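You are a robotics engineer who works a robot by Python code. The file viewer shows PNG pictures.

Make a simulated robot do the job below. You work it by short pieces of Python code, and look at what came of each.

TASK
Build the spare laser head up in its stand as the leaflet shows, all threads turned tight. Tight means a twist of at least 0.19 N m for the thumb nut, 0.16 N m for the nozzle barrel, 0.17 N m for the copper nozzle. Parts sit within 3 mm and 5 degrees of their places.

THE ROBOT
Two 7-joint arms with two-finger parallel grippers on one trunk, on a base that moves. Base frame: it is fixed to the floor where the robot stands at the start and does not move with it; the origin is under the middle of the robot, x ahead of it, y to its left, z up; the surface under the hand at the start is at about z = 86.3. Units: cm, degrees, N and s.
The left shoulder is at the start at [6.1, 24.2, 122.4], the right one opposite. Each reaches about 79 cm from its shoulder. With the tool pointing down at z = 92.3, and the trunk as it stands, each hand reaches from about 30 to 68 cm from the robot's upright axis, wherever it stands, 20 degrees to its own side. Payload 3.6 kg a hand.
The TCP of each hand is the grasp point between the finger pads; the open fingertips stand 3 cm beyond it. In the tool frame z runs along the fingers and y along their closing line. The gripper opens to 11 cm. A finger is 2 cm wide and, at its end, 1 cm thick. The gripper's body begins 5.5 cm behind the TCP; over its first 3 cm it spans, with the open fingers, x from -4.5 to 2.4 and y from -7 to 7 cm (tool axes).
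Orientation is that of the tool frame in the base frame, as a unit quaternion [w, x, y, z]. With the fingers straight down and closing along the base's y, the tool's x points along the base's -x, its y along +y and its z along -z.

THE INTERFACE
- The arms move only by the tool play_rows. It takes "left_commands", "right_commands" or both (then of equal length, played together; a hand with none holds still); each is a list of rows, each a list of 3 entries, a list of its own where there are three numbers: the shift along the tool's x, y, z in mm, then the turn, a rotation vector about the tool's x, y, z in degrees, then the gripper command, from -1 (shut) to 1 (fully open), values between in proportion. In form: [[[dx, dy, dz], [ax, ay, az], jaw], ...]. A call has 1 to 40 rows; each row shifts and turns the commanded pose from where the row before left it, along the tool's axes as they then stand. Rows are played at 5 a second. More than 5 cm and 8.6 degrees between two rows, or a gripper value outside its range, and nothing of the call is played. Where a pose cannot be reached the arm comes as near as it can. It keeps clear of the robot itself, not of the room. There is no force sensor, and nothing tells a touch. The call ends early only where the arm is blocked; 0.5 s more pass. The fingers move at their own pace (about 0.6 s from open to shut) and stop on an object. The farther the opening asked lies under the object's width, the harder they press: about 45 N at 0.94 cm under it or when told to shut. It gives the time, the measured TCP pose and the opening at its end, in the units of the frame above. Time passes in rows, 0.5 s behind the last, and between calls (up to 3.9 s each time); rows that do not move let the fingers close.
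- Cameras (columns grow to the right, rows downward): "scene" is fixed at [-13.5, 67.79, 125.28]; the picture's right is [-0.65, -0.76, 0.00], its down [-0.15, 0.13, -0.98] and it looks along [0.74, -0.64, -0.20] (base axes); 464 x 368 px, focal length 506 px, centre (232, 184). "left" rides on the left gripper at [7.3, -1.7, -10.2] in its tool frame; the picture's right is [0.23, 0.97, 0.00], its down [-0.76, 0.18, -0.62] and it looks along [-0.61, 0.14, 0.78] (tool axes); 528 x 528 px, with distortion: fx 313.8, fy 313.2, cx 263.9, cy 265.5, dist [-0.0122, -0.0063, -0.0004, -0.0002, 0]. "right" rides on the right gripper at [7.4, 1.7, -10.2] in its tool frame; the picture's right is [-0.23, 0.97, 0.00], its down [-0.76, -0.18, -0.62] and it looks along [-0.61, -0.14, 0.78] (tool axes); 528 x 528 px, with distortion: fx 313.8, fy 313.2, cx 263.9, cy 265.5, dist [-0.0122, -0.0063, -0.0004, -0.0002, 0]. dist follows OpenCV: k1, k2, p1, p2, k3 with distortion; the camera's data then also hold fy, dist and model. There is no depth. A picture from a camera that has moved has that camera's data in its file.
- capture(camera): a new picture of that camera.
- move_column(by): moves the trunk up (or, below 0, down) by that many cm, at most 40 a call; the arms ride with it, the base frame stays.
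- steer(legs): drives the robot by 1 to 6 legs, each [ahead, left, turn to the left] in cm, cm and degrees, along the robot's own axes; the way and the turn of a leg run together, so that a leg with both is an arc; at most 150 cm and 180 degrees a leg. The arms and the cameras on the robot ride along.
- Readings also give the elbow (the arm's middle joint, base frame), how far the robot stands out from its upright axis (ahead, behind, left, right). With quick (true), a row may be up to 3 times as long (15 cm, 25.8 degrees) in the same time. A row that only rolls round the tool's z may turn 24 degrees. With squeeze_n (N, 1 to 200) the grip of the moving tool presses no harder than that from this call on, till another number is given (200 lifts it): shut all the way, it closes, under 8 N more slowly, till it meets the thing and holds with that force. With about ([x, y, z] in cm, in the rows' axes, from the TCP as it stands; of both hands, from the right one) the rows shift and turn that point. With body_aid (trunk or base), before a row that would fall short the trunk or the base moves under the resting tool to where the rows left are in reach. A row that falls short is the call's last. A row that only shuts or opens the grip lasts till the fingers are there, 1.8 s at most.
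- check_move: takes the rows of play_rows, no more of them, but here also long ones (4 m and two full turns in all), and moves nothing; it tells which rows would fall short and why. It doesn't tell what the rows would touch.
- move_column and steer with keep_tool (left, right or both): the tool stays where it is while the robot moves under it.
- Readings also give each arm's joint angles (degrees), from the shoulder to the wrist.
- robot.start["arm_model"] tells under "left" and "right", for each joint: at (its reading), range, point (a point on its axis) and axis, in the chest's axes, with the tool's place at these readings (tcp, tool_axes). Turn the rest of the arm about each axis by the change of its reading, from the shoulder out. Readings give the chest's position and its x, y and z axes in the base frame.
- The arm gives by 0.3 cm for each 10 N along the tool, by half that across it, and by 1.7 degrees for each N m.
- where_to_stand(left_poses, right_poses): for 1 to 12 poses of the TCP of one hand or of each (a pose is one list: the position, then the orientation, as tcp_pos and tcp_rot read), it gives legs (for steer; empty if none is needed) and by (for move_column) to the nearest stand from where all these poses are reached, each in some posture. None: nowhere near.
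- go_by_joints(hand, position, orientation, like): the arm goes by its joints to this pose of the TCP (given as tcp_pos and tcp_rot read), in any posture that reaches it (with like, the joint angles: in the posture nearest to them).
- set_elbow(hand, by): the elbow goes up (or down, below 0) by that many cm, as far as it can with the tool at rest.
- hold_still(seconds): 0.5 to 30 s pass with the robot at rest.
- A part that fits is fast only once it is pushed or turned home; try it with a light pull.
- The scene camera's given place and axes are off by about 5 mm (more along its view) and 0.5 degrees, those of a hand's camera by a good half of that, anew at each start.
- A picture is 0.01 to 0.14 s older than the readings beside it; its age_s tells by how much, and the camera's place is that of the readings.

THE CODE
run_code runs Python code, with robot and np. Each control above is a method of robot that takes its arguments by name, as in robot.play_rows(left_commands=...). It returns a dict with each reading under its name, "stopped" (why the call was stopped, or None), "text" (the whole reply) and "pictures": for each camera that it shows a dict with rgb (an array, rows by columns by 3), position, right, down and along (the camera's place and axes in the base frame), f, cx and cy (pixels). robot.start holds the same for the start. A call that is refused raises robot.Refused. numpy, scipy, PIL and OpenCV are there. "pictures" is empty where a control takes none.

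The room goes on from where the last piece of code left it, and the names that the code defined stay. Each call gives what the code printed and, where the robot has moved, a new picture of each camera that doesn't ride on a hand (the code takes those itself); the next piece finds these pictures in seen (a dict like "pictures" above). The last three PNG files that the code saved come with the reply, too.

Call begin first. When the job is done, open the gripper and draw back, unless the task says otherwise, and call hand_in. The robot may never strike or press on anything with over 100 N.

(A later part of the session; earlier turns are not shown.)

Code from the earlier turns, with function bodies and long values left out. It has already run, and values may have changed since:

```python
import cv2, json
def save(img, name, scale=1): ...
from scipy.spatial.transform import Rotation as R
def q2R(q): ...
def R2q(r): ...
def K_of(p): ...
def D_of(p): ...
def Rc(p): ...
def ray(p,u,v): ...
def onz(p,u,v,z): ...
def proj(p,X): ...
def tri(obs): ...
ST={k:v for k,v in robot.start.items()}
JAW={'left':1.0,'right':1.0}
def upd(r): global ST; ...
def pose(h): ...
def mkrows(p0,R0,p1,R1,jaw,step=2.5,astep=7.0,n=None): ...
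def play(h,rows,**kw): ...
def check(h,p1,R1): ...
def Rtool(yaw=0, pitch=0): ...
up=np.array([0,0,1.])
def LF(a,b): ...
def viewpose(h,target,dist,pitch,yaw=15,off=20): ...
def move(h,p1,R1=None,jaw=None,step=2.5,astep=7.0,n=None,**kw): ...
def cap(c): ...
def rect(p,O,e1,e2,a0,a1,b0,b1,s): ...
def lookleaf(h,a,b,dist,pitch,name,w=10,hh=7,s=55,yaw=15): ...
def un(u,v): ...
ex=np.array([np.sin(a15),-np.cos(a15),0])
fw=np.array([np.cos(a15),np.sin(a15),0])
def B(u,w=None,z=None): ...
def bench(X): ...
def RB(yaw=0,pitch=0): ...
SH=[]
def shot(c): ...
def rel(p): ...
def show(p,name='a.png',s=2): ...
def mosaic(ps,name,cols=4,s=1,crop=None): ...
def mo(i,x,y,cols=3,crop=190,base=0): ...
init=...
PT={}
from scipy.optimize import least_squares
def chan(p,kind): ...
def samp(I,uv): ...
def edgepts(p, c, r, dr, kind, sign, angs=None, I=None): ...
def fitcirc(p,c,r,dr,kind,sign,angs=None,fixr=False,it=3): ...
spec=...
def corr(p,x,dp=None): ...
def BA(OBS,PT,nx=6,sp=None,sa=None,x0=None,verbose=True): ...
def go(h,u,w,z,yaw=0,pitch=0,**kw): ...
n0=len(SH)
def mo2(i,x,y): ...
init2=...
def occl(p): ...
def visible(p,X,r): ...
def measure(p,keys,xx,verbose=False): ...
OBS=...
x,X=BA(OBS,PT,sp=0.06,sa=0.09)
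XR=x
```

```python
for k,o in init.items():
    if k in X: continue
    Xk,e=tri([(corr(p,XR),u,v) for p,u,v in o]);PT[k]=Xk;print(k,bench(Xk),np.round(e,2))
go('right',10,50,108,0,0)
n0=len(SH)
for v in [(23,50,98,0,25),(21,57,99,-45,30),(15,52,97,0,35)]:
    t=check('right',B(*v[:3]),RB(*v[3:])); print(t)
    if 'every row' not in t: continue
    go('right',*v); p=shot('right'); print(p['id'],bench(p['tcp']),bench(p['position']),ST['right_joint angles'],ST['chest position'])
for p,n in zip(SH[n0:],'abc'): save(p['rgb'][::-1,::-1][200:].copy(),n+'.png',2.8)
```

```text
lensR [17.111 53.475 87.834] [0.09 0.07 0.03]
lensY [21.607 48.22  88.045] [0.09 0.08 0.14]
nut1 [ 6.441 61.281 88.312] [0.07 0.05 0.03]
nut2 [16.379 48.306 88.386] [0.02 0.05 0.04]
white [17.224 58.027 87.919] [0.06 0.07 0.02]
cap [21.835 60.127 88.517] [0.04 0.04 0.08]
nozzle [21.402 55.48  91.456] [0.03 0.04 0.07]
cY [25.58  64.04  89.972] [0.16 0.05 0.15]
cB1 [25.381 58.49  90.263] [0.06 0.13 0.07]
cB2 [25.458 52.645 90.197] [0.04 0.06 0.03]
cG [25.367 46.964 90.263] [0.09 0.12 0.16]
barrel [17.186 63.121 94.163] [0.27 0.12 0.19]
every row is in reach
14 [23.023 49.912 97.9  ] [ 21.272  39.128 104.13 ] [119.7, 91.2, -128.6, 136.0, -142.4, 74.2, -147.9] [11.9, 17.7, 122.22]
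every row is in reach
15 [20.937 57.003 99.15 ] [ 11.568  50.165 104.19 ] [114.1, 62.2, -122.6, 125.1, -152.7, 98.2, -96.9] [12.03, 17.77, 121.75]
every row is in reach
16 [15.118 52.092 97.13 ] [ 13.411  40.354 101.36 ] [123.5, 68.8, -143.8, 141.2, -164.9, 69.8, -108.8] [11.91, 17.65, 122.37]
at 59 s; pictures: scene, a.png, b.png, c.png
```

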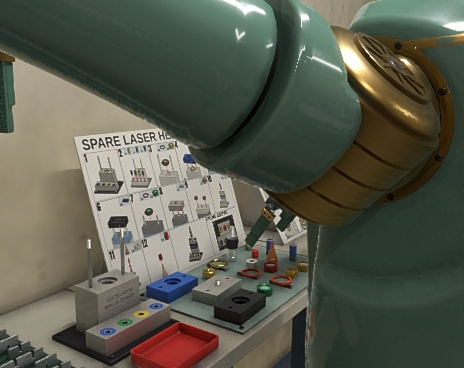

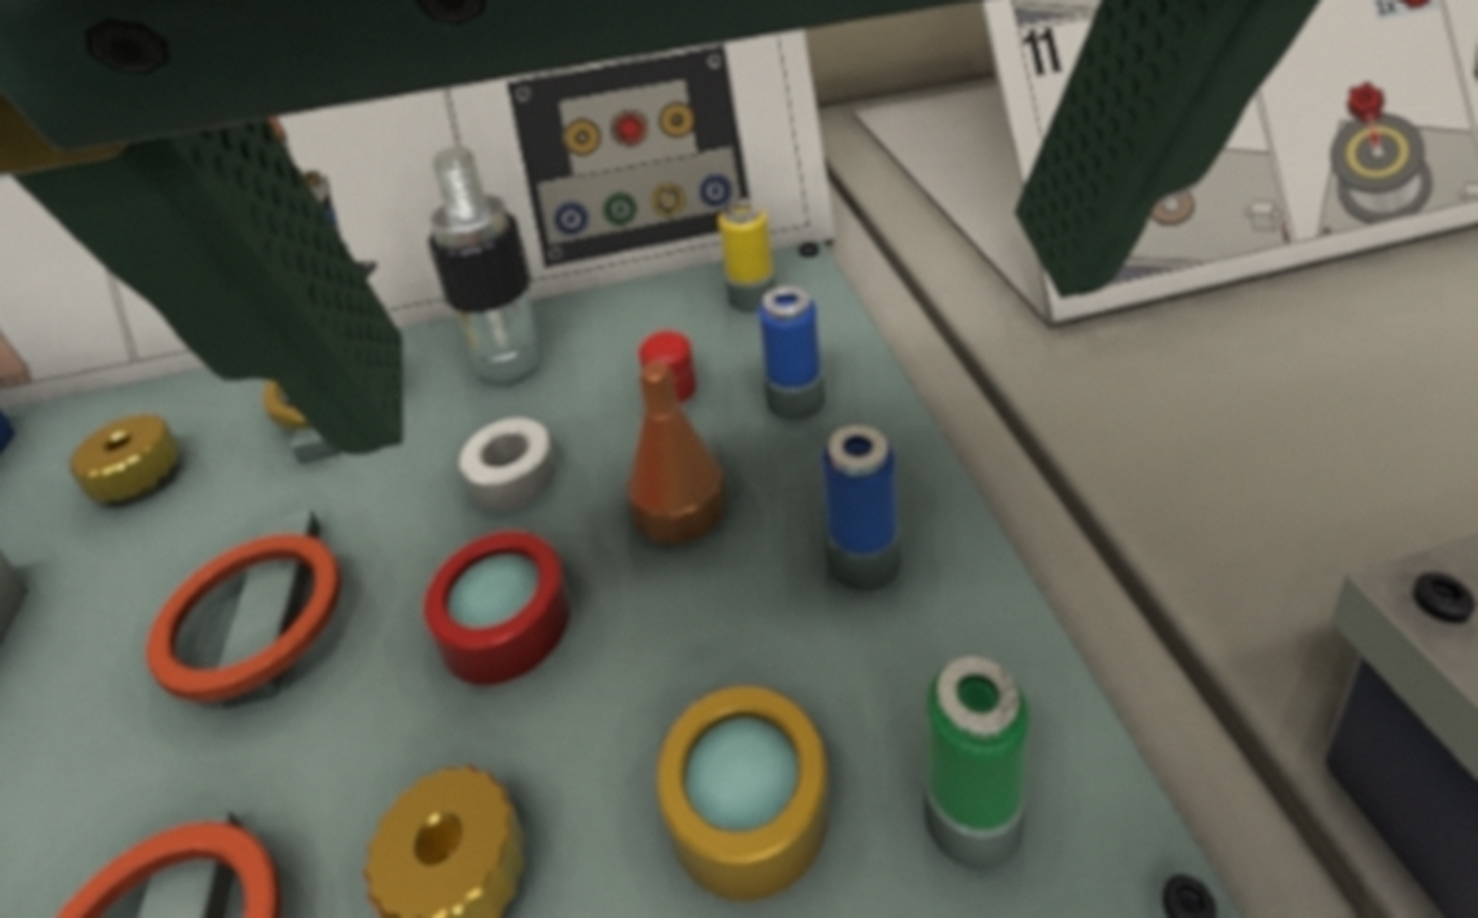

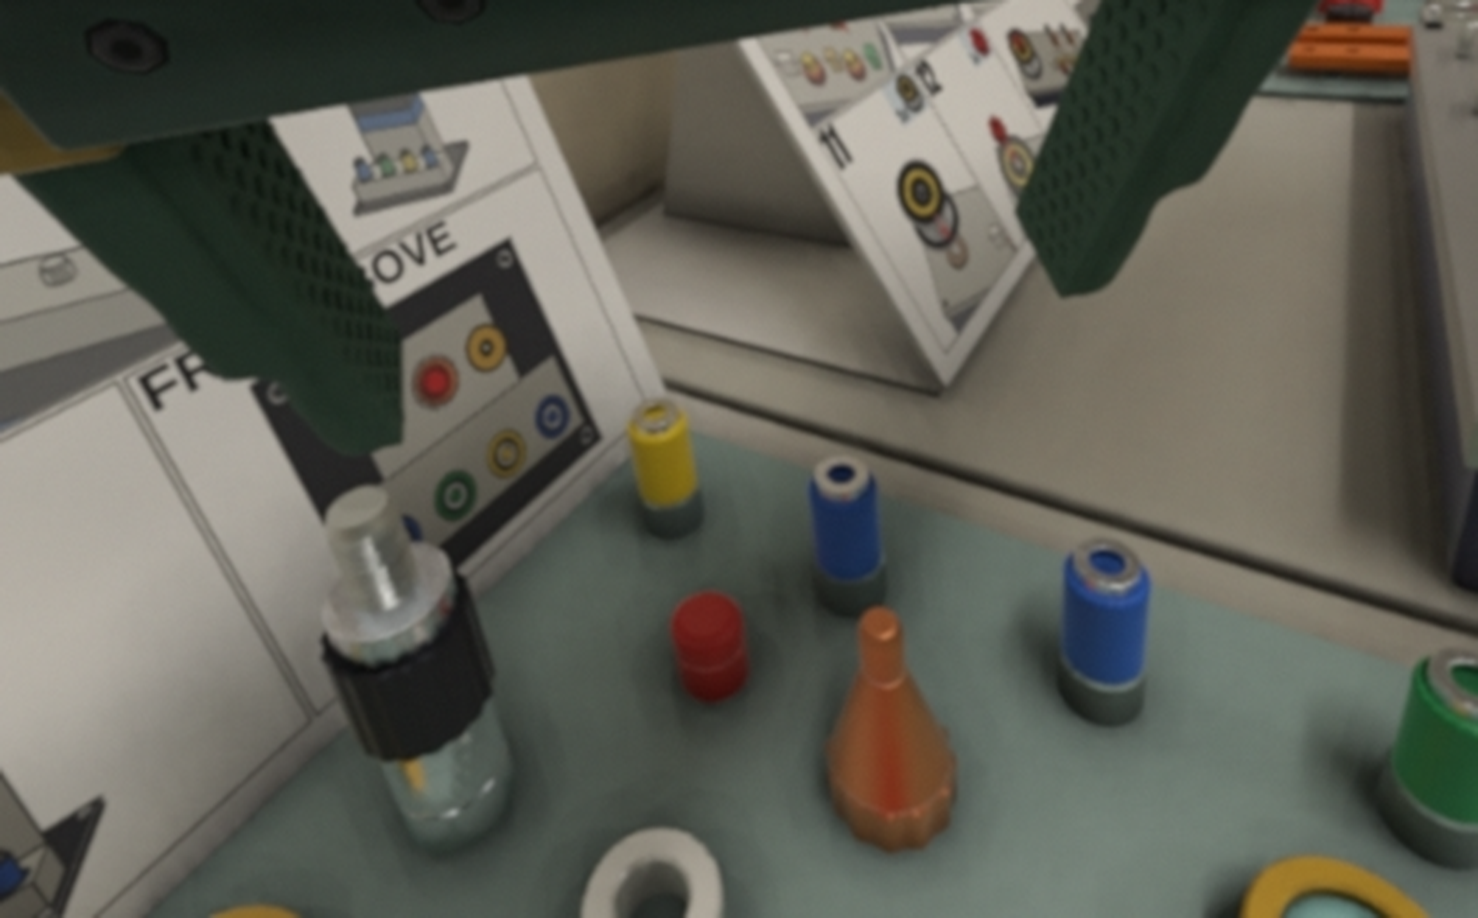

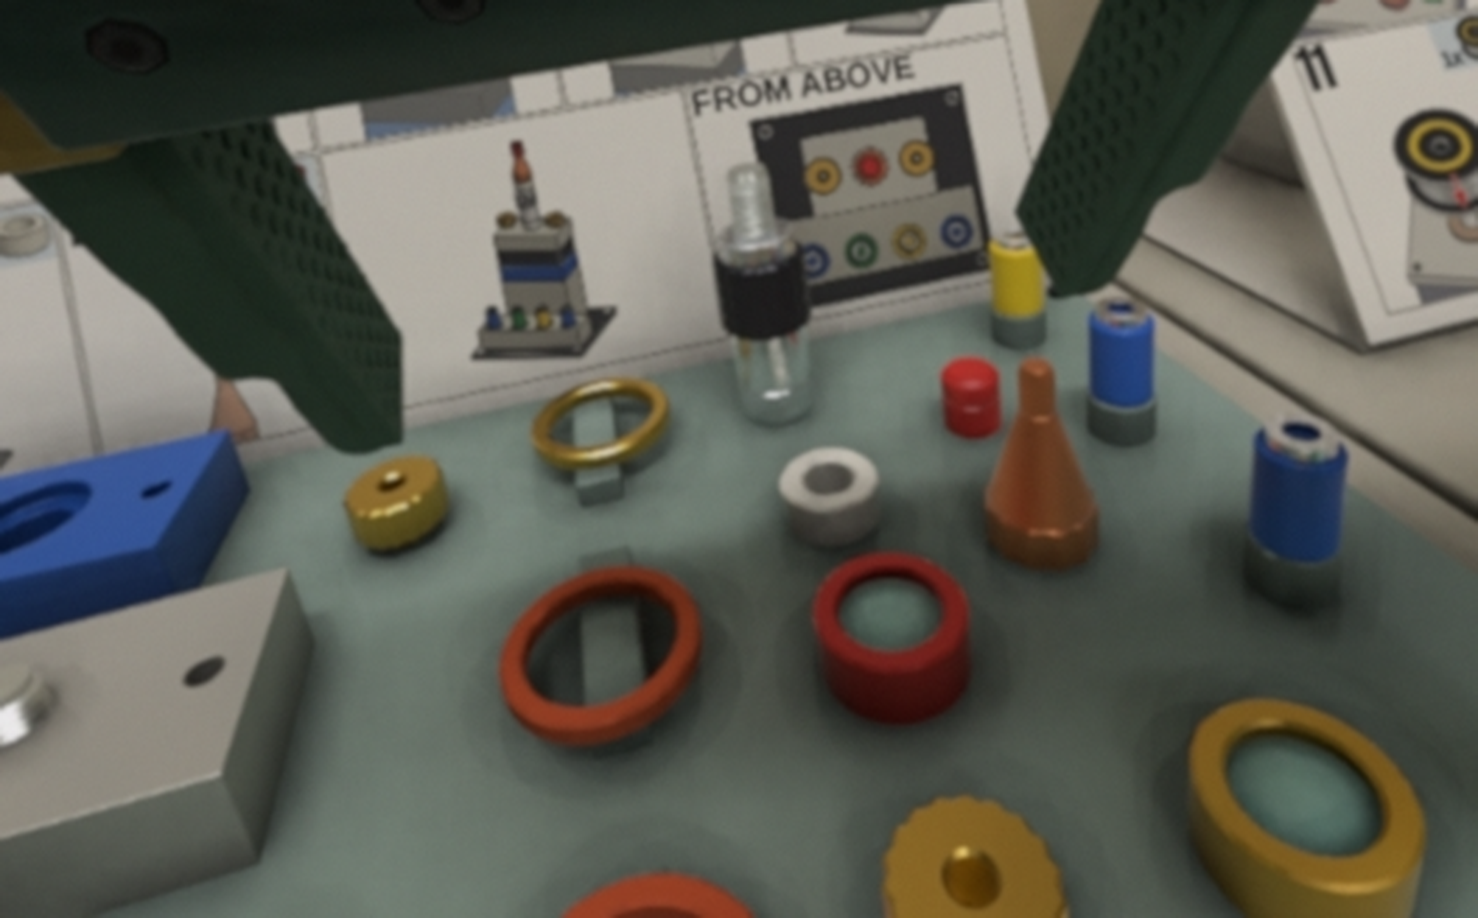

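```python
rs=[rel(p) for p in SH if p['cam']=='right']
TM={'right':np.mean([r[0] for r in rs],0)};RM={'right':R.from_rotvec(np.radians(np.mean([r[1] for r in rs],0)))}
print(TM,np.std([r[0] for r in rs],0),np.std([r[1] for r in rs],0))
XC={'right':XR}
LM=['s0','s1','s2','s3','scrFL','scrFR','ringA','ringB','brass','greyL','greyR','blkL','blkR','bluL','bluR','lensG']
def toolof(q,c):
    x=XC[c];Rn=Rc(q)@R.from_rotvec(np.radians(x[3:6])).as_matrix().T; pn=q['position']-Rn@x[:3]
    Rt=R.from_matrix(Rn)*RM[c].inv(); return pn-Rt.apply(TM[c]),Rt
def loc(p,keys=None,verbose=False,obs=None):
    c=p['cam'];x=XC[c]
    if obs is None: obs=measure(p,LM if keys is None else keys,x)
    if len(obs):
        Xs=np.array([PT[o[1]] for o in obs]);uv=np.array([o[2] for o in obs])
        f=lambda d:np.r_[((proj(corr(p,x,d),Xs)-uv)/0.1).ravel(),d[:3]/0.05,d[3:]/0.06]
        s=least_squares(f,np.zeros(6),loss='soft_l1');d=s.x;res=np.abs(s.fun[:-6]).max()*0.1
    else: d=np.zeros(6);res=0
    q=corr(p,x,d);q['T'],q['TR']=toolof(q,c);q['n']=len(obs);q['res']=res
    if verbose: print(p['id'],'n',len(obs),'res',round(res,2),'T',bench(q['T']),'read',bench(p['tcp']),'d',d)
    return q
def step(h,dv,rot=(0,0,0),jaw=None,n=1,Rt=None,**kw):
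    # dv in bench cm
    if Rt is None: Rt=pose(h)[1]
    sh=Rt.inv().apply(B(dv))*10/n
    return play(h,[[[float(a) for a in sh],[float(a)/n for a in rot],float(JAW[h] if jaw is None else jaw)]]*n,**kw)
go('right',8,52,104,0,0)
for dv in [None,(0,0,0),(0,0,0),(0.05,0,0),(0.05,0,0),(0.05,0,0),(0,0.05,0),(0,0.05,0),(-0.15,-0.1,0),(0,0,-1),(0,0,-1),(0,0,2)]:
    if dv is not None: step('right',dv)
    q=loc(shot('right'));print(dv,q['n'],round(q['res'],2),bench(q['T']),np.degrees((RB().inv()*q['TR']).as_rotvec()),'read',bench(q['tcp']))
```

```text
{'right': array([  7.319,   1.706, -10.244])} [0.072 0.088 0.08 ] [0.096 0.118 0.096]
None 9 0.17 [  7.951  51.964 103.792] [-0.042 -0.124  0.078] read [  7.972  51.967 103.84 ]
(0, 0, 0) 8 0.15 [  7.926  51.972 103.768] [-0.017 -0.179  0.066] read [  7.948  51.995 103.82 ]
(0, 0, 0) 9 0.16 [  7.943  51.965 103.775] [-0.036 -0.18   0.068] read [  7.965  51.98  103.82 ]
(0.05, 0, 0) 8 0.21 [  7.982  51.935 103.754] [-0.049 -0.229  0.07 ] read [  8.02   52.069 103.79 ]
(0.05, 0, 0) 8 0.23 [  8.059  51.876 103.786] [-0.08  -0.212  0.061] read [  7.982  51.851 103.75 ]
(0.05, 0, 0) 8 0.17 [  8.056  51.889 103.783] [-0.069 -0.195  0.055] read [  7.982  51.851 103.75 ]
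(0, 0.05, 0) 8 0.13 [  8.156  51.998 103.738] [-0.134 -0.233  0.077] read [  8.237  51.99  103.77 ]
(0, 0.05, 0) 8 0.13 [  8.159  51.99  103.735] [-0.134 -0.217  0.074] read [  8.234  51.98  103.77 ]
(-0.15, -0.1, 0) 9 0.16 [  7.973  51.925 103.803] [-0.045 -0.218  0.065] read [  8.043  51.845 103.82 ]
(0, 0, -1) 8 0.2 [  7.951  52.008 102.761] [-0.041 -0.207  0.094] read [  7.936  52.029 102.78 ]
(0, 0, -1) 8 0.18 [  7.938  51.927 101.738] [-0.016 -0.206  0.089] read [  7.9    52.008 101.61 ]
(0, 0, 2) 8 0.16 [  7.922  51.847 103.774] [-0.058 -0.274  0.06 ] read [  7.907  51.881 103.77 ]
at 65 s; pictures: scene
```

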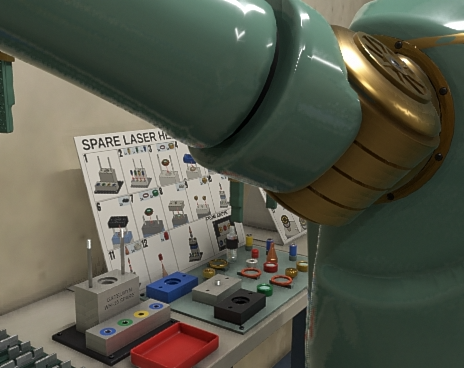

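```python
Q={p['id']:loc(p) for p in SH if p['cam']=='right'}
print({i:(q['n'],round(q['res'],2)) for i,q in Q.items()})
def fit3d(k,ids,r,dr,kind,sg,X0=None,angs=None,emax=0.03):
    X=np.array(PT[k] if X0 is None else X0,float)
    for it in range(2):
        obs=[];rr=[]
        for i in ids:
            q=Q[i]
            if not visible(q,X,r+dr*0.3): continue
            f=fitcirc(q,X,r,dr,kind,sg,angs)
            if f is None or f[2]>emax or f[3]<(36 if angs is None else len(angs)*.75) or abs(f[1]-r)>dr*0.8: continue
            obs.append((q,*proj(q,f[0])[0]));rr.append(f[1])
        if len(obs)<2: print(k,'few',len(obs));return X
        X,e=tri(obs)
        if len(obs)>3:
            keep=[o for o,ee in zip(obs,e) if ee<max(0.03,2.5*np.median(e))];X,e=tri(keep)
    print(k,bench(X),'r',np.round(np.median(rr),3),'n',len(e),'err',np.round(np.max(e),3));return X
ids=[0,1,2,3,4,5,6,7,8,14,15,16,17]
for k in['cB1','cB2']: PT[k]=fit3d(k,ids,0.3,0.2,'r',1)
PT['cG']=fit3d('cG',ids,0.3,0.2,'r',1)
PT['cY']=fit3d('cY',ids,0.3,0.2,'b',1)
for k in['nut1','nut2']: PT[k]=fit3d(k,ids,0.32,0.25,'r',1,emax=0.05)
PT['white']=fit3d('white',ids,0.56,0.25,'lum',1)
for k,kind,sg in[('lensR','red',1),('lensY','rb',1),('lensG','b',-1)]: PT[k]=fit3d(k,ids,1.0,0.25,kind,sg)
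def circ3(c,r,n=48):
    a=np.linspace(0,2*np.pi,n+1);return c+r*(np.cos(a)[:,None]*ex+np.sin(a)[:,None]*fw)
def overlay(q,curves,center,half=45,s=8,name=None):
    c=proj(q,center)[0];x0=int(round(c[0]))-half;y0=int(round(c[1]))-half
    M=np.array([[s,0,-x0*s],[0,s,-y0*s]],float)
    I=cv2.warpAffine(q['rgb'],M,(2*half*s,2*half*s),flags=cv2.INTER_CUBIC)
    for cv_ in curves:
        col=(255,0,255)
        if isinstance(cv_,tuple): cv_,col=cv_
        uv=(proj(q,cv_)-[x0,y0])*s
        cv2.polylines(I,[np.round(uv*16).astype(np.int32)],False,col,1,cv2.LINE_AA,4)
    I=I[::-1,::-1].copy()
    if name: save(I,name)
    return I
def stackc(k,prof):
    b=bench(PT[k]);return [circ3(B(b[0],b[1],z),r) for r,z in prof]
ims=[overlay(Q[15],stackc('cB2',[(0.7,90.05),(0.7,87.7),(0.75,86.7)]),PT['cB2']-1.7*up,half=45,s=5),
overlay(Q[16],stackc('lensR',[(1.4,88.1),(1.4,86.7)]),PT['lensR']-0.7*up,half=45,s=5),
overlay(Q[16],stackc('nut1',[(1.2,88.3),(1.2,87.2),(0.8,86.7)]),PT['nut1']-0.7*up,half=45,s=5),
overlay(Q[16],stackc('white',[(1.05,87.9),(1.05,86.7)]),PT['white']-0.7*up,half=45,s=5),
overlay(Q[15],stackc('nozzle',[(0.3,91.4),(0.3,90.3),(1.05,87.7),(1.05,86.7)]),PT['nozzle']-2.3*up,half=45,s=5),
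overlay(Q[15],stackc('cap',[(0.65,88.5),(0.65,86.7)]),PT['cap']-0.9*up,half=45,s=5)]
save(np.vstack([np.hstack(ims[:3]),np.hstack(ims[3:])]),'a.png')
```

```text
{0: (8, np.float64(0.12)), 1: (6, np.float64(0.09)), 2: (7, np.float64(0.17)), 3: (10, np.float64(0.18)), 4: (10, np.float64(0.1)), 5: (5, np.float64(0.05)), 6: (4, np.float64(0.17)), 7: (9, np.float64(0.1)), 8: (13, np.float64(0.14)), 9: (8, np.float64(0.08)), 10: (8, np.float64(0.12)), 11: (8, np.float64(0.15)), 12: (11, np.float64(0.12)), 13: (13, np.float64(0.11)), 14: (1, np.float64(0.01)), 15: (0, 0), 16: (3, np.float64(0.23)), 17: (9, np.float64(0.17)), 18: (8, np.float64(0.15)), 19: (9, np.float64(0.16)), 20: (8, np.float64(0.21)), 21: (8, np.float64(0.23)), 22: (8, np.float64(0.17)), 23: (8, np.float64(0.13)), 24: (8, np.float64(0.13)), 25: (9, np.float64(0.16)), 26: (8, np.float64(0.2)), 27: (8, np.float64(0.18)), 28: (8, np.float64(0.16))}
cB1 [25.448 58.497 90.393] r 0.291 n 7 err 0.032
cB2 [25.468 52.703 90.392] r 0.303 n 11 err 0.032
cG [25.483 47.023 90.401] r 0.302 n 5 err 0.008
cY [25.443 63.996 90.408] r 0.286 n 6 err 0.064
nut1 [ 6.455 61.324 88.344] r 0.339 n 10 err 0.024
nut2 [16.466 48.344 88.341] r 0.37 n 10 err 0.055
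white [17.283 58.091 87.814] r 0.618 n 11 err 0.026
lensR [17.154 53.47  88.057] r 1.014 n 10 err 0.025
lensY [21.642 48.243 88.052] r 1.01 n 9 err 0.019
lensG [ 6.431 48.552 87.99 ] r 0.966 n 9 err 0.012
at 65 s; pictures: a.png
```

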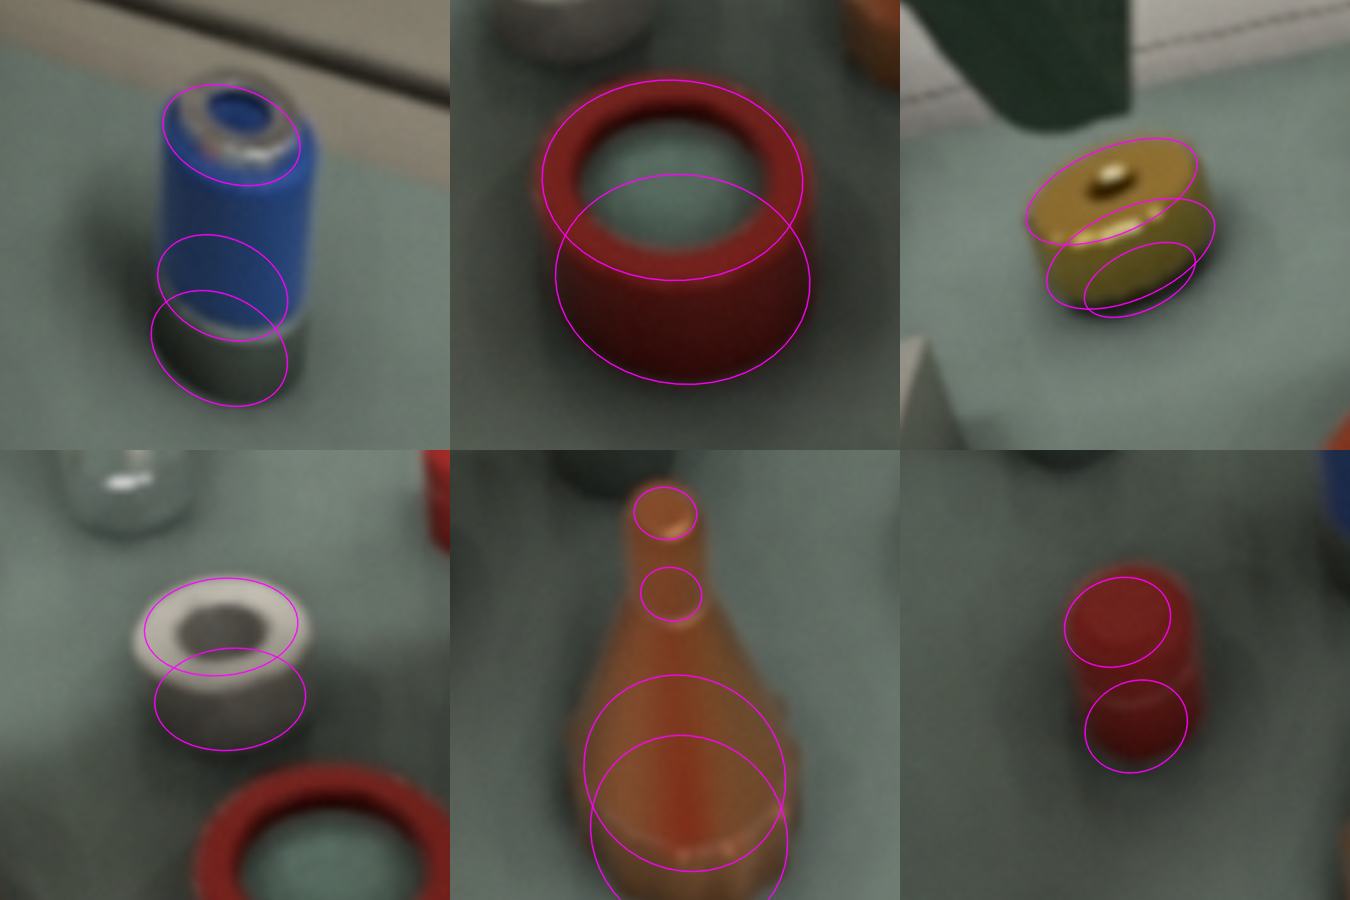

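```python
def jw(op): return float(np.clip(op/5.5-1,-1,1))
def grip(h,op,n=2,**kw):
    r=play(h,[[[0,0,0],[0,0,0],jw(op)]]*n,**kw); return ST[h+'_opening']
def T2W(q,X): return q['T']+q['TR'].apply(np.array(X,float))
def W2T(q,X): return q['TR'].inv().apply(np.array(X,float)-q['T'])
def fingerlines(q,op):
    out=[]
    for s in(1,-1):
        a=s*op/2;b=s*(op/2+1)
        out.append(T2W(q,[[1,a,-4],[1,a,3],[-1,a,3],[-1,a,-4]]));out.append(T2W(q,[[1,a,3],[1,b,3],[1,b,0]]))
    return out
ims=[]
for op in(11,3.0,0):
    print(grip('right',op));q=loc(shot('right'))
    ims.append(overlay(q,fingerlines(q,ST['right_opening']),T2W(q,[0,0,1]),half=(160 if op>5 else 80),s=(3 if op>5 else 6)))
save(ims[0],'a.png');save(np.hstack(ims[1:]),'b.png')
```

```text
11.0
2.96
0.0
numpy/_core/fromnumeric.py:3860: RuntimeWarning: Mean of empty slice.
  return _methods._mean(a, axis=axis, dtype=dtype,
numpy/_core/_methods.py:144: RuntimeWarning: invalid value encountered in scalar divide
  ret = ret.dtype.type(ret / rcount)
at 68 s; pictures: scene, a.png, b.png
```

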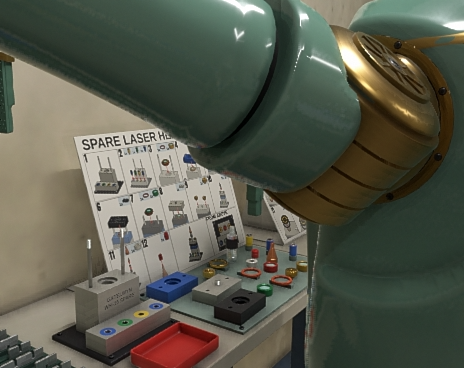

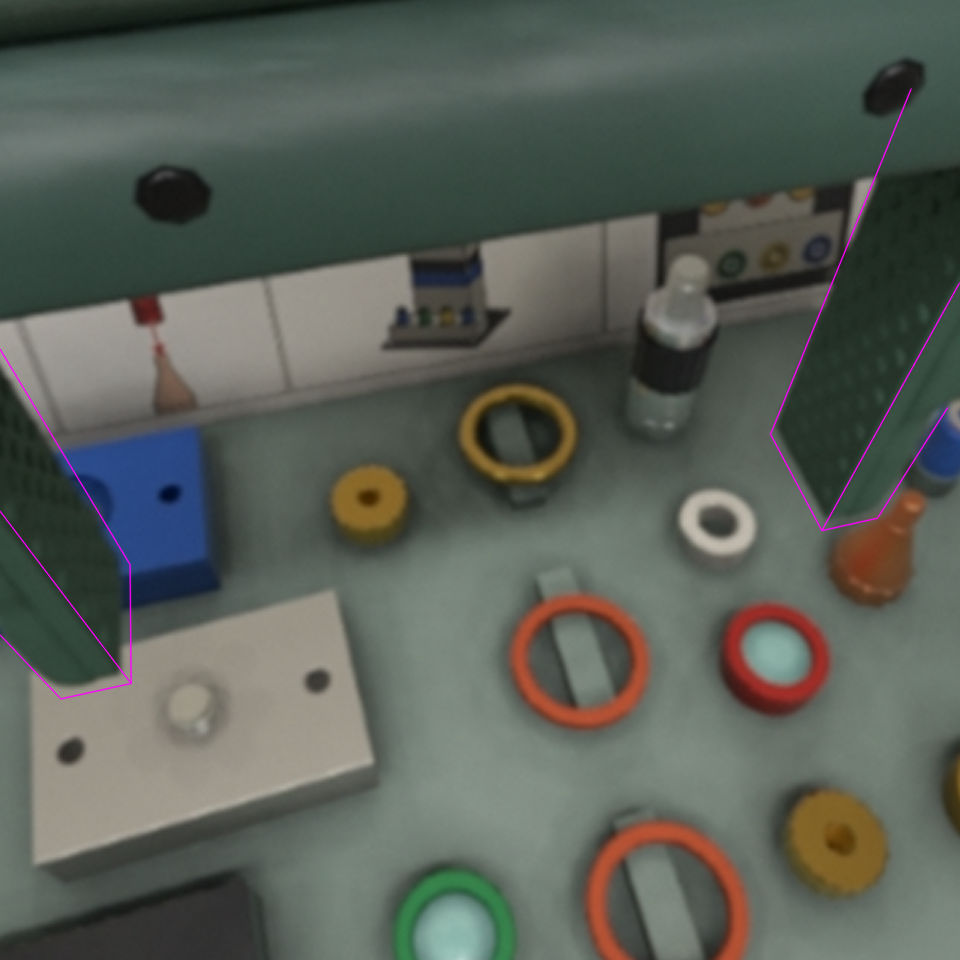

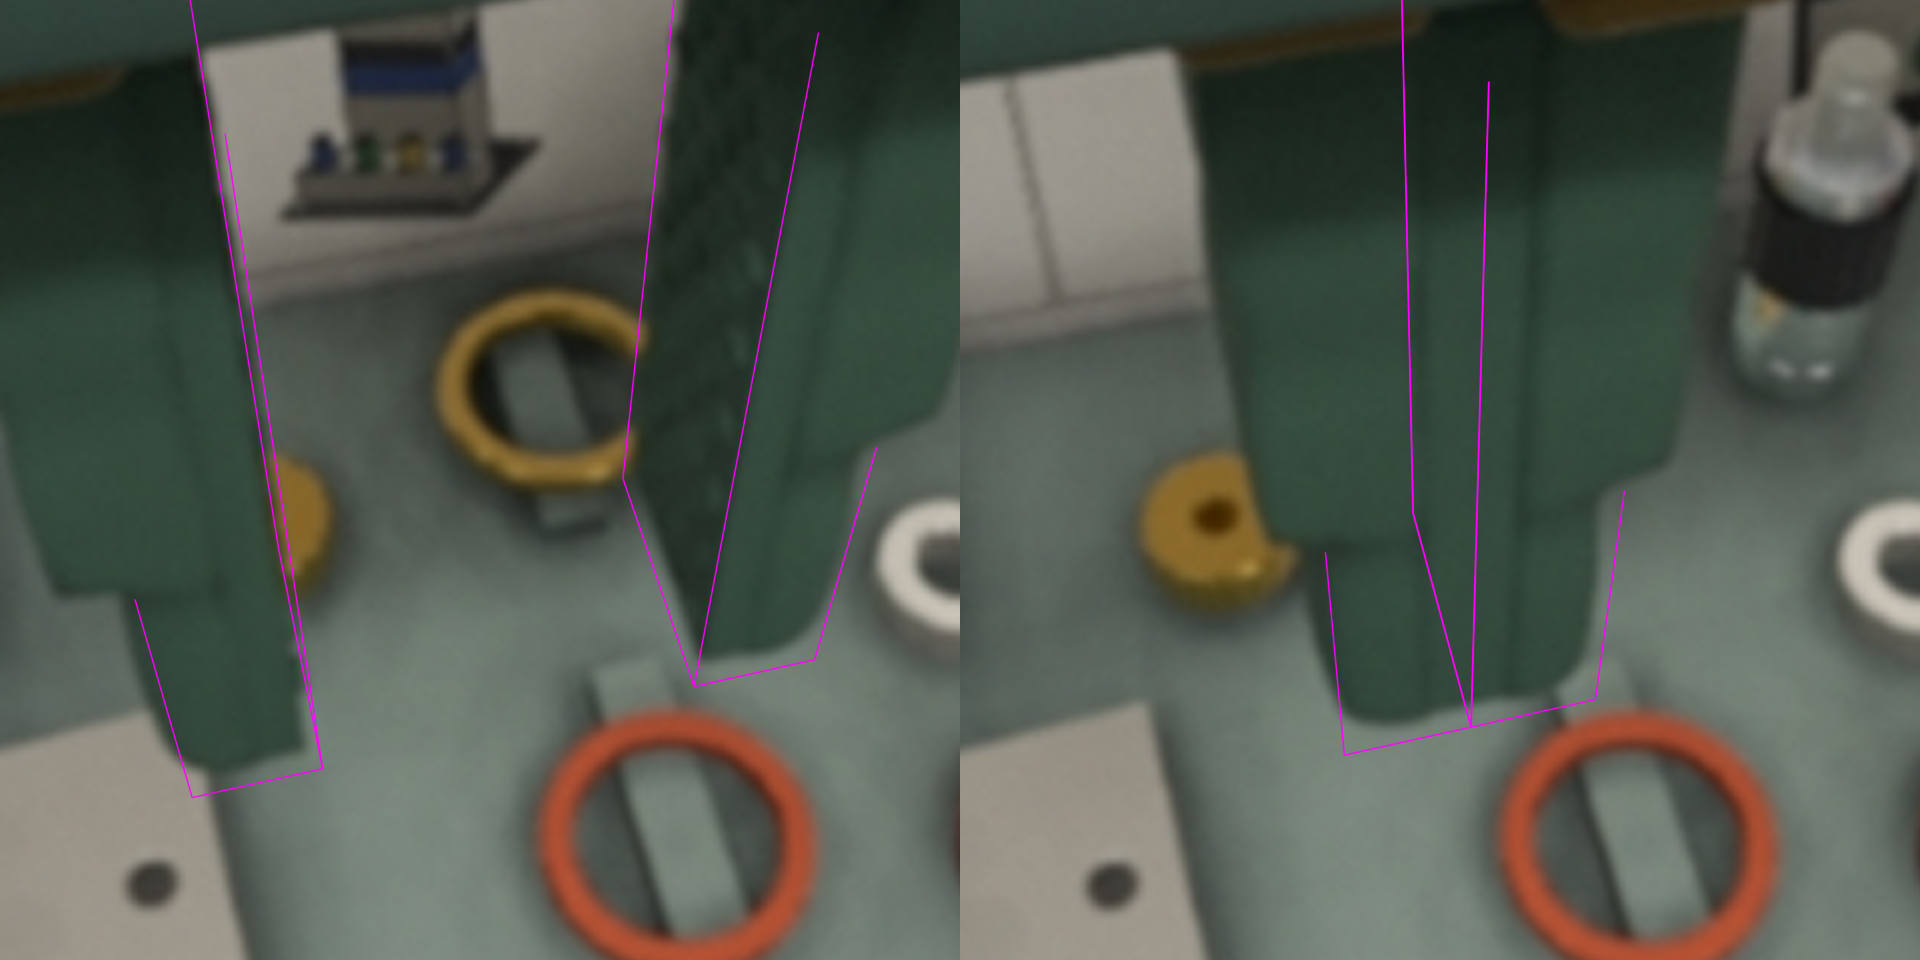

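```python
import warnings; warnings.filterwarnings('ignore')
HELD={'right':None,'left':None}
def occl(p):
    if '_m' in p: return p['_m']
    c=p['cam'];M=np.zeros((528,528),np.uint8)
    T,TR=toolof(p,c);op=p['open']
    def hull(X):
        uv=proj(p,T+TR.apply(np.array(X,float)));cv2.fillConvexPoly(M,cv2.convexHull(np.round(uv).astype(np.int32)),1)
    for s in(1,-1):
        hull([[x,s*(op/2+y),z] for x in(-1.1,1.1) for y in(-.1,1.15) for z in(-3,3.1)])
        hull([[x,s*(op/2+y),z] for x in(-1.1,1.1) for y in(-.1,2.1) for z in(-5,0.5)])
    pl=np.array([[0,0],[528,0],[528,172],[0,268]]) if c=='right' else np.array([[0,0],[528,0],[528,268],[0,180]])
    cv2.fillPoly(M,[527-pl],1)
    if p.get('held') is not None: hull(p['held'])
    p['_m']=M;return M
_shot=shot
def shot(c):
    p=_shot(c);p['held']=HELD[c];return p
def look(c='right',keys=None,verbose=False):
    q=loc(shot(c),keys,verbose);Q[q['id']]=q;return q
def rerr(q,Rt): return np.degrees((q['TR'].inv()*Rt).as_rotvec())
def fine(h,T,Rt,tol=0.04,iters=4,atol=0.25,zt=0.08,keys=None,verbose=True):
    for i in range(iters+1):
        q=look(h,keys);e=bench(T-q['T']);ea=rerr(q,Rt)
        if verbose: print(' fine n',q['n'],'res',round(q['res'],2),'err',e,'ang',ea)
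        if (np.hypot(e[0],e[1])<tol and abs(e[2])<zt and np.abs(ea).max()<atol) or i==iters: break
        assert np.linalg.norm(e)<1.0
        step(h,e*(1.0 if i==0 else 0.9),ea if np.abs(ea).max()>=atol*0.7 else (0,0,0),Rt=q['TR'])
    return q
def gripT(X,Rt,d): return np.array(X)-d*Rt.apply([0,0,1])
RC=RB(0,8)
def at(k,z): b=bench(PT[k]);return B(b[0],b[1],z)
Tg=gripT(at('cB2',89.3),RC,2.1);print(bench(Tg))
grip('right',3.0)
move('right',Tg+7*up,RC)
move('right',Tg+2.8*up,RC,step=1.5)
q=fine('right',Tg+2.8*up,RC,tol=0.08)
overlay(q,fingerlines(q,3)+stackc('cB2',[(0.3,90.4),(0.75,87.8)]),T2W(q,[0,0,3]),half=100,s=4,name='a.png');
print(ST['right_joint angles'])
```

```text
[25.468 52.411 91.38 ]
 fine n 0 res 0 err [-0.128 -0.019 -0.179] ang [-0.25  -0.019 -0.126]
 fine n 0 res 0 err [0.049 0.046 0.13 ] ang [-0.273  0.051 -0.165]
 fine n 0 res 0 err [0.025 0.005 0.127] ang [ 0.207 -0.366 -0.155]
 fine n 0 res 0 err [ 0.01   0.004 -0.149] ang [0.147 0.247 0.31 ]
 fine n 0 res 0 err [-0.117 -0.083  0.041] ang [-0.225 -0.148 -0.069]
[114.6, 78.3, -127.1, 117.4, -123.3, 76.7, -160.3]
at 74 s; pictures: scene, a.png
```

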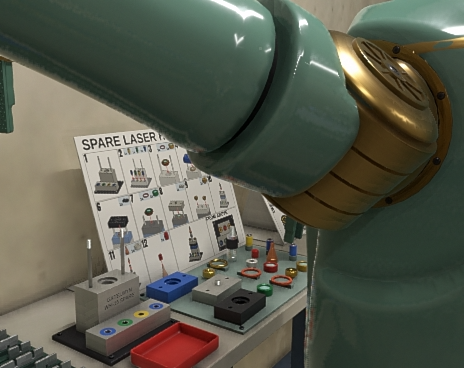

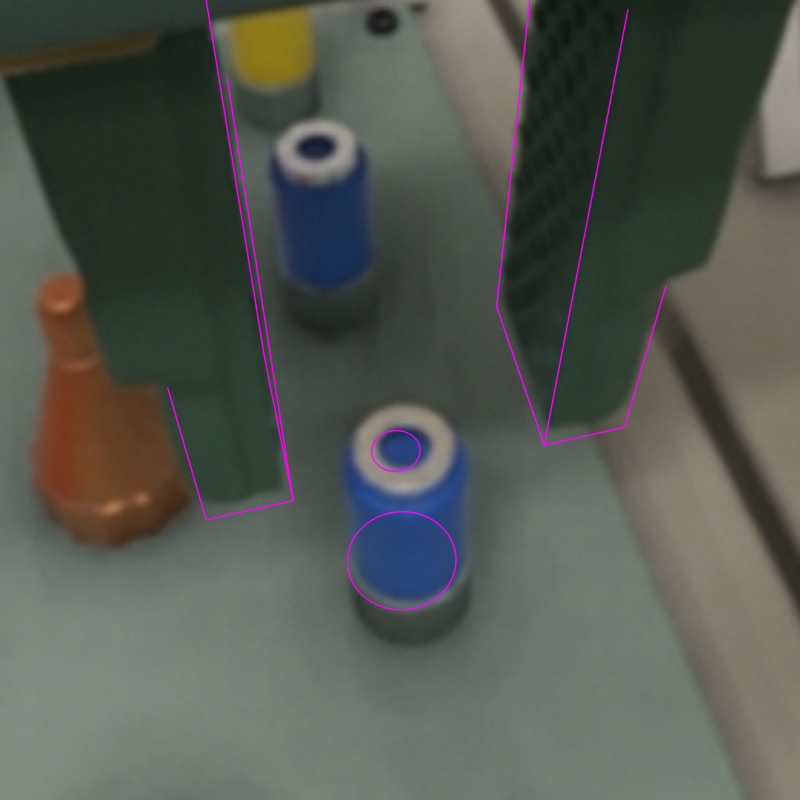

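```python
spec.update({'cB1':(0.3,0.2,'r',1),'cB2':(0.3,0.2,'r',1),'cG':(0.3,0.2,'r',1),'cY':(0.3,0.2,'b',1),'nut1':(0.34,.25,'r',1),'nut2':(0.36,.25,'r',1),'white':(0.62,.25,'lum',1),'lensR':(1.01,.25,'red',1),'lensY':(1.01,.25,'rb',1),'lensG':(0.97,.25,'b',-1)})
LM+=['cB1','cB2','cG','cY','white','lensR','lensY','nut1','nut2']
def prior(p):
    c=p['cam'];Rn=(p['Rt']*RM[c]);pn=p['tcp']+p['Rt'].apply(TM[c])
    return 0.5*np.r_[pn-p['position'],np.degrees((Rn*R.from_matrix(Rc(p)).inv()).as_rotvec())]
def loc(p,keys=None,verbose=False,obs=None):
    c=p['cam'];x=XC[c];d0=prior(p)
    if obs is None: obs=measure(p,LM if keys is None else keys,x)
    if len(obs):
        Xs=np.array([PT[o[1]] for o in obs]);uv=np.array([o[2] for o in obs])
        f=lambda d:np.r_[((proj(corr(p,x,d),Xs)-uv)/0.15).ravel(),(d-d0)[:3]/0.04,(d-d0)[3:]/0.05]
        s=least_squares(f,d0,loss='soft_l1');d=s.x;res=np.abs(s.fun[:-6]).max()*0.15
    else: d=d0;res=0
    q=corr(p,x,d);q['T'],q['TR']=toolof(q,c);q['n']=len(obs);q['res']=res;q['used']=[o[1] for o in obs]
    if verbose: print(p['id'],'n',len(obs),'res',round(res,2),'T',bench(q['T']),'read',bench(p['tcp']),'d',d,q['used'])
    return q
q=fine('right',Tg+2.8*up,RC,tol=0.06,atol=0.4,zt=0.15,iters=2);print(q['used'])
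step('right',(0,0,Tg[2]-q['T'][2]),n=3,Rt=q['TR'])
q=fine('right',Tg,RC,tol=0.07,atol=0.5,zt=0.15,iters=2);print(q['used'])
i1=overlay(q,fingerlines(q,3)+stackc('cB2',[(0.3,90.4),(0.8,87.8)]),T2W(q,[0,0,2]),half=70,s=5)
print(grip('right',0,n=3,squeeze_n=45))
q=look(verbose=True)
i2=overlay(q,fingerlines(q,ST['right_opening'])+stackc('cB2',[(0.3,90.4),(0.8,87.8)]),T2W(q,[0,0,2]),half=70,s=5)
save(np.hstack([i1,i2]),'a.png');qg=q
```

```text
fine n 7 res 0.24 err [-0.006 -0.055  0.042] ang [-0.157 -0.077 -0.099]
['cB1', 'cB2', 'cG', 'white', 'lensR', 'lensY', 'nut2']
 fine n 6 res 0.32 err [-0.082 -0.009 -0.002] ang [-0.278 -0.153 -0.058]
 fine n 6 res 0.35 err [-0.019 -0.008 -0.019] ang [-0.227 -0.117 -0.094]
['cB2', 'cG', 'white', 'lensR', 'lensY', 'nut2']
1.46
40 n 5 res 0.39 T [25.438 52.444 91.403] read [25.452 52.408 91.36 ] d [-0.005 -0.026  0.068  0.025 -0.075  0.013] ['cG', 'white', 'lensR', 'lensY', 'nut2']
at 77 s; pictures: scene, a.png
```

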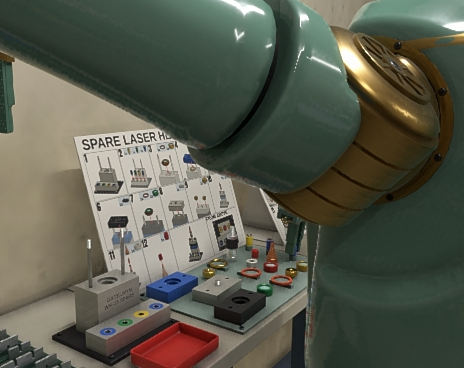

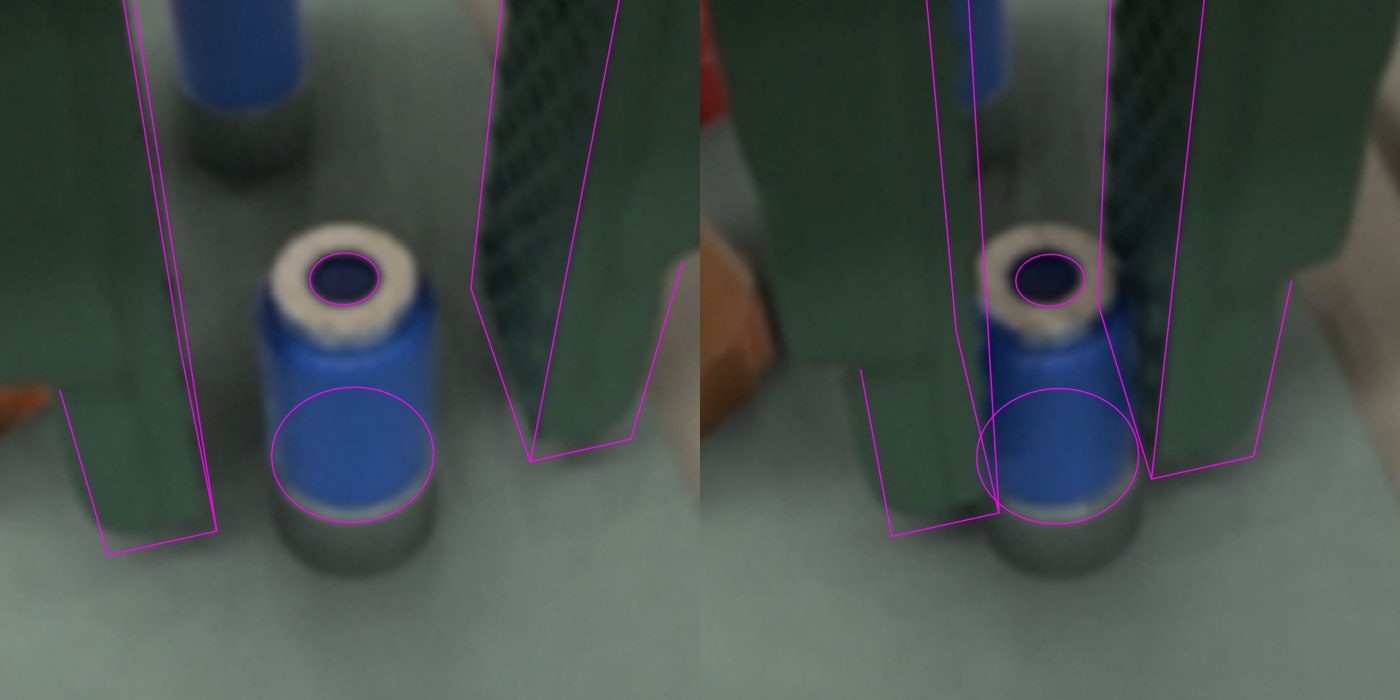

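```python
def cyl_tool(q,top,r,h):
    return W2T(q,np.vstack([circ3(top,r,12),circ3(top-h*up,r,12)]))
def heldfit(q,Ht,r,dr,kind,sg,angs=None,fixr=False):
    # re-measure a held horizontal circle, keeping its height; returns tool coords
    c=T2W(q,Ht);f=fitcirc(q,c,r,dr,kind,sg,angs,fixr=fixr)
    print('  held shift',bench(f[0]-c),'r',round(f[1],3),'e',round(f[2],3),f[3]);return W2T(q,f[0])
Ht=W2T(qg,PT['cB2']);Ht=heldfit(qg,Ht,*spec['cB2']);print(Ht)
HELD['right']=cyl_tool(qg,PT['cB2'],0.9,3.7);LM.remove('cB2')
step('right',(0,0,2),n=4,Rt=qg['TR']);step('right',(0,0,9),n=4,Rt=qg['TR'])
q=look(verbose=True);Ht2=heldfit(q,Ht,*spec['cB2'])
i1=overlay(q,[circ3(T2W(q,Ht),0.3)],T2W(q,[0,0,2]),half=70,s=5)
def toolfor(Ht,X,Rt): return np.array(X)-Rt.apply(Ht)
go('right',-10,50,103,0,8)
Th=toolfor(Ht2,at('s0',89.6+2.6+3),RC)
move('right',Th+3*up+B(0,-1.5,0),RC);move('right',Th,RC)
q=look(verbose=True);Ht3=heldfit(q,Ht,*spec['cB2'])
i2=overlay(q,[circ3(T2W(q,Ht),0.3),circ3(PT['s0'],1.1)],T2W(q,[0,0,3]),half=70,s=5)
save(np.hstack([i1,i2]),'a.png');print(ST['right_joint angles'])
# left observer pose check
RLo=RB(-75,50)
print(check('left',B(-38,54,101),RLo))
```

```text
held shift [-0.041  0.059  0.   ] r 0.317 e 0.003 48
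[-0.176  0.016  1.045]
41 n 7 res 2.34 T [ 25.489  52.466 102.394] read [ 25.488  52.585 102.36 ] d [-0.065  0.146 -0.069  0.066 -0.01  -0.038] ['ringA', 'brass', 'cG', 'white', 'lensR', 'lensY', 'nut1']
  held shift [0.001 0.    0.   ] r 0.315 e 0.002 48
42 n 3 res 0.12 T [-23.439  56.625  96.259] read [-23.57   56.537  96.19 ] d [ 0.04   0.058  0.118 -0.009 -0.048  0.06 ] ['s2', 's3', 'bluL']
  held shift [-0.001  0.001  0.   ] r 0.316 e 0.002 48
[98.4, -6.3, -105.8, 79.4, -118.9, 88.2, -118.6]
every row is in reach
at 85 s; pictures: scene, a.png
```

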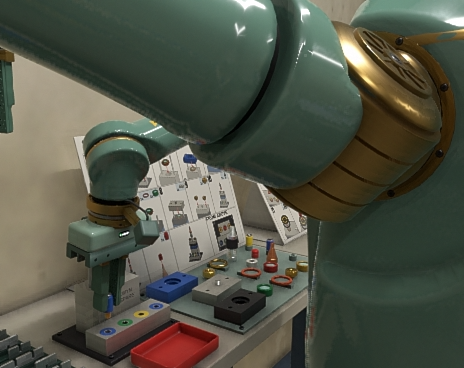

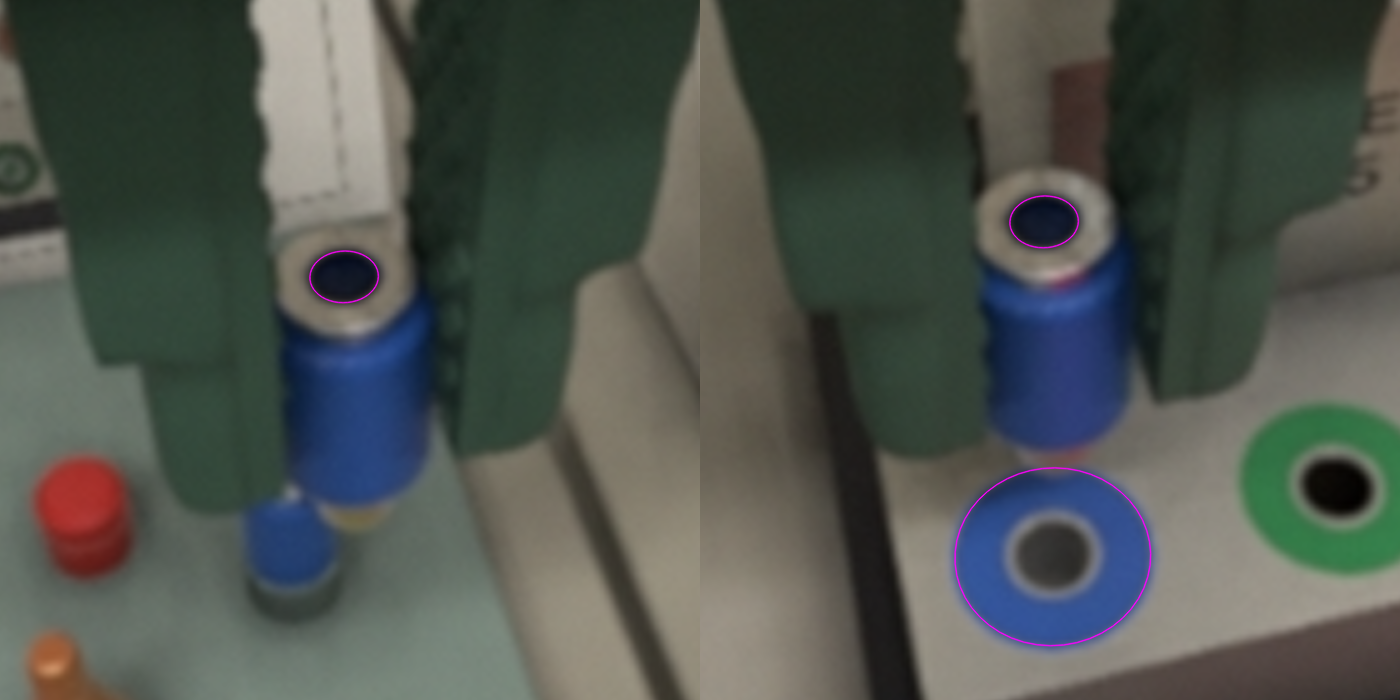

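```python
def visangs(p,X,r,dr):
    angs=np.arange(0,360,7.5);a=np.radians(angs);d=np.cos(a)[:,None]*ex+np.sin(a)[:,None]*fw;ok=np.ones(len(a),bool);M=occl(p)
    for rr in(r-dr,r+dr):
        uv=proj(p,X+rr*d);ins=(uv.min(1)>2)&(uv.max(1)<525)&(((X+rr*d)-p['position'])@p['along']>3);u=np.clip(uv,0,527).astype(int)
        ok&=ins&(M[u[:,1],u[:,0]]==0)
    return angs[ok]
RAD={}
def measure(p,keys,xx,verbose=False):
    q=corr(p,xx,prior(p) if p['cam'] in TM else None);out=[]
    for k in keys:
        r,dr,kind,sg=spec[k]
        angs=visangs(q,PT[k],r,dr*0.4)
        if len(angs)<(48 if r<0.9 else 26): continue
        f=fitcirc(q,PT[k],r,dr,kind,sg,angs)
        if f is None: continue
        c,rr,e,n=f; ok=e<0.02 and n>=0.8*len(angs) and np.linalg.norm(c-PT[k])<0.4 and abs(rr-r)<0.1
        if verbose: print(k,p['id'],bench(c),round(rr,3),round(e,3),n,ok)
        if ok: out.append((p['id'],k,proj(q,c)[0]))
    return out
for k in['s0','s1','s2','s3']: spec[k]=(1.1,.3)+spec[k][2:]
q=loc(SH[42],verbose=True)
move('left',B(-42,52,110),RB(-60,35))
move('left',B(-37,55,99),RB(-80,52))
print(ST['left_joint angles'],ST['chest position'])
p=shot('left');show(p,'a.png',2);print(bench(p['position']))
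q=look(verbose=True)
```

```text
42 n 5 res 0.08 T [-23.436  56.635  96.26 ] read [-23.57   56.537  96.19 ] d [ 0.05   0.061  0.12   0.004 -0.046  0.027] ['s0', 's1', 's2', 's3', 'bluL']
[84.3, 72.9, -97.2, 111.3, 142.8, -48.2, -57.6] [11.91, 17.82, 122.3]
[-49.092  51.314  99.55 ]
44 n 5 res 0.09 T [-23.412  56.622  96.238] read [-23.547  56.51   96.17 ] d [ 0.055  0.076  0.099 -0.026 -0.098 -0.027] ['s0', 's1', 's2', 's3', 'bluL']
at 90 s; pictures: scene, a.png
```

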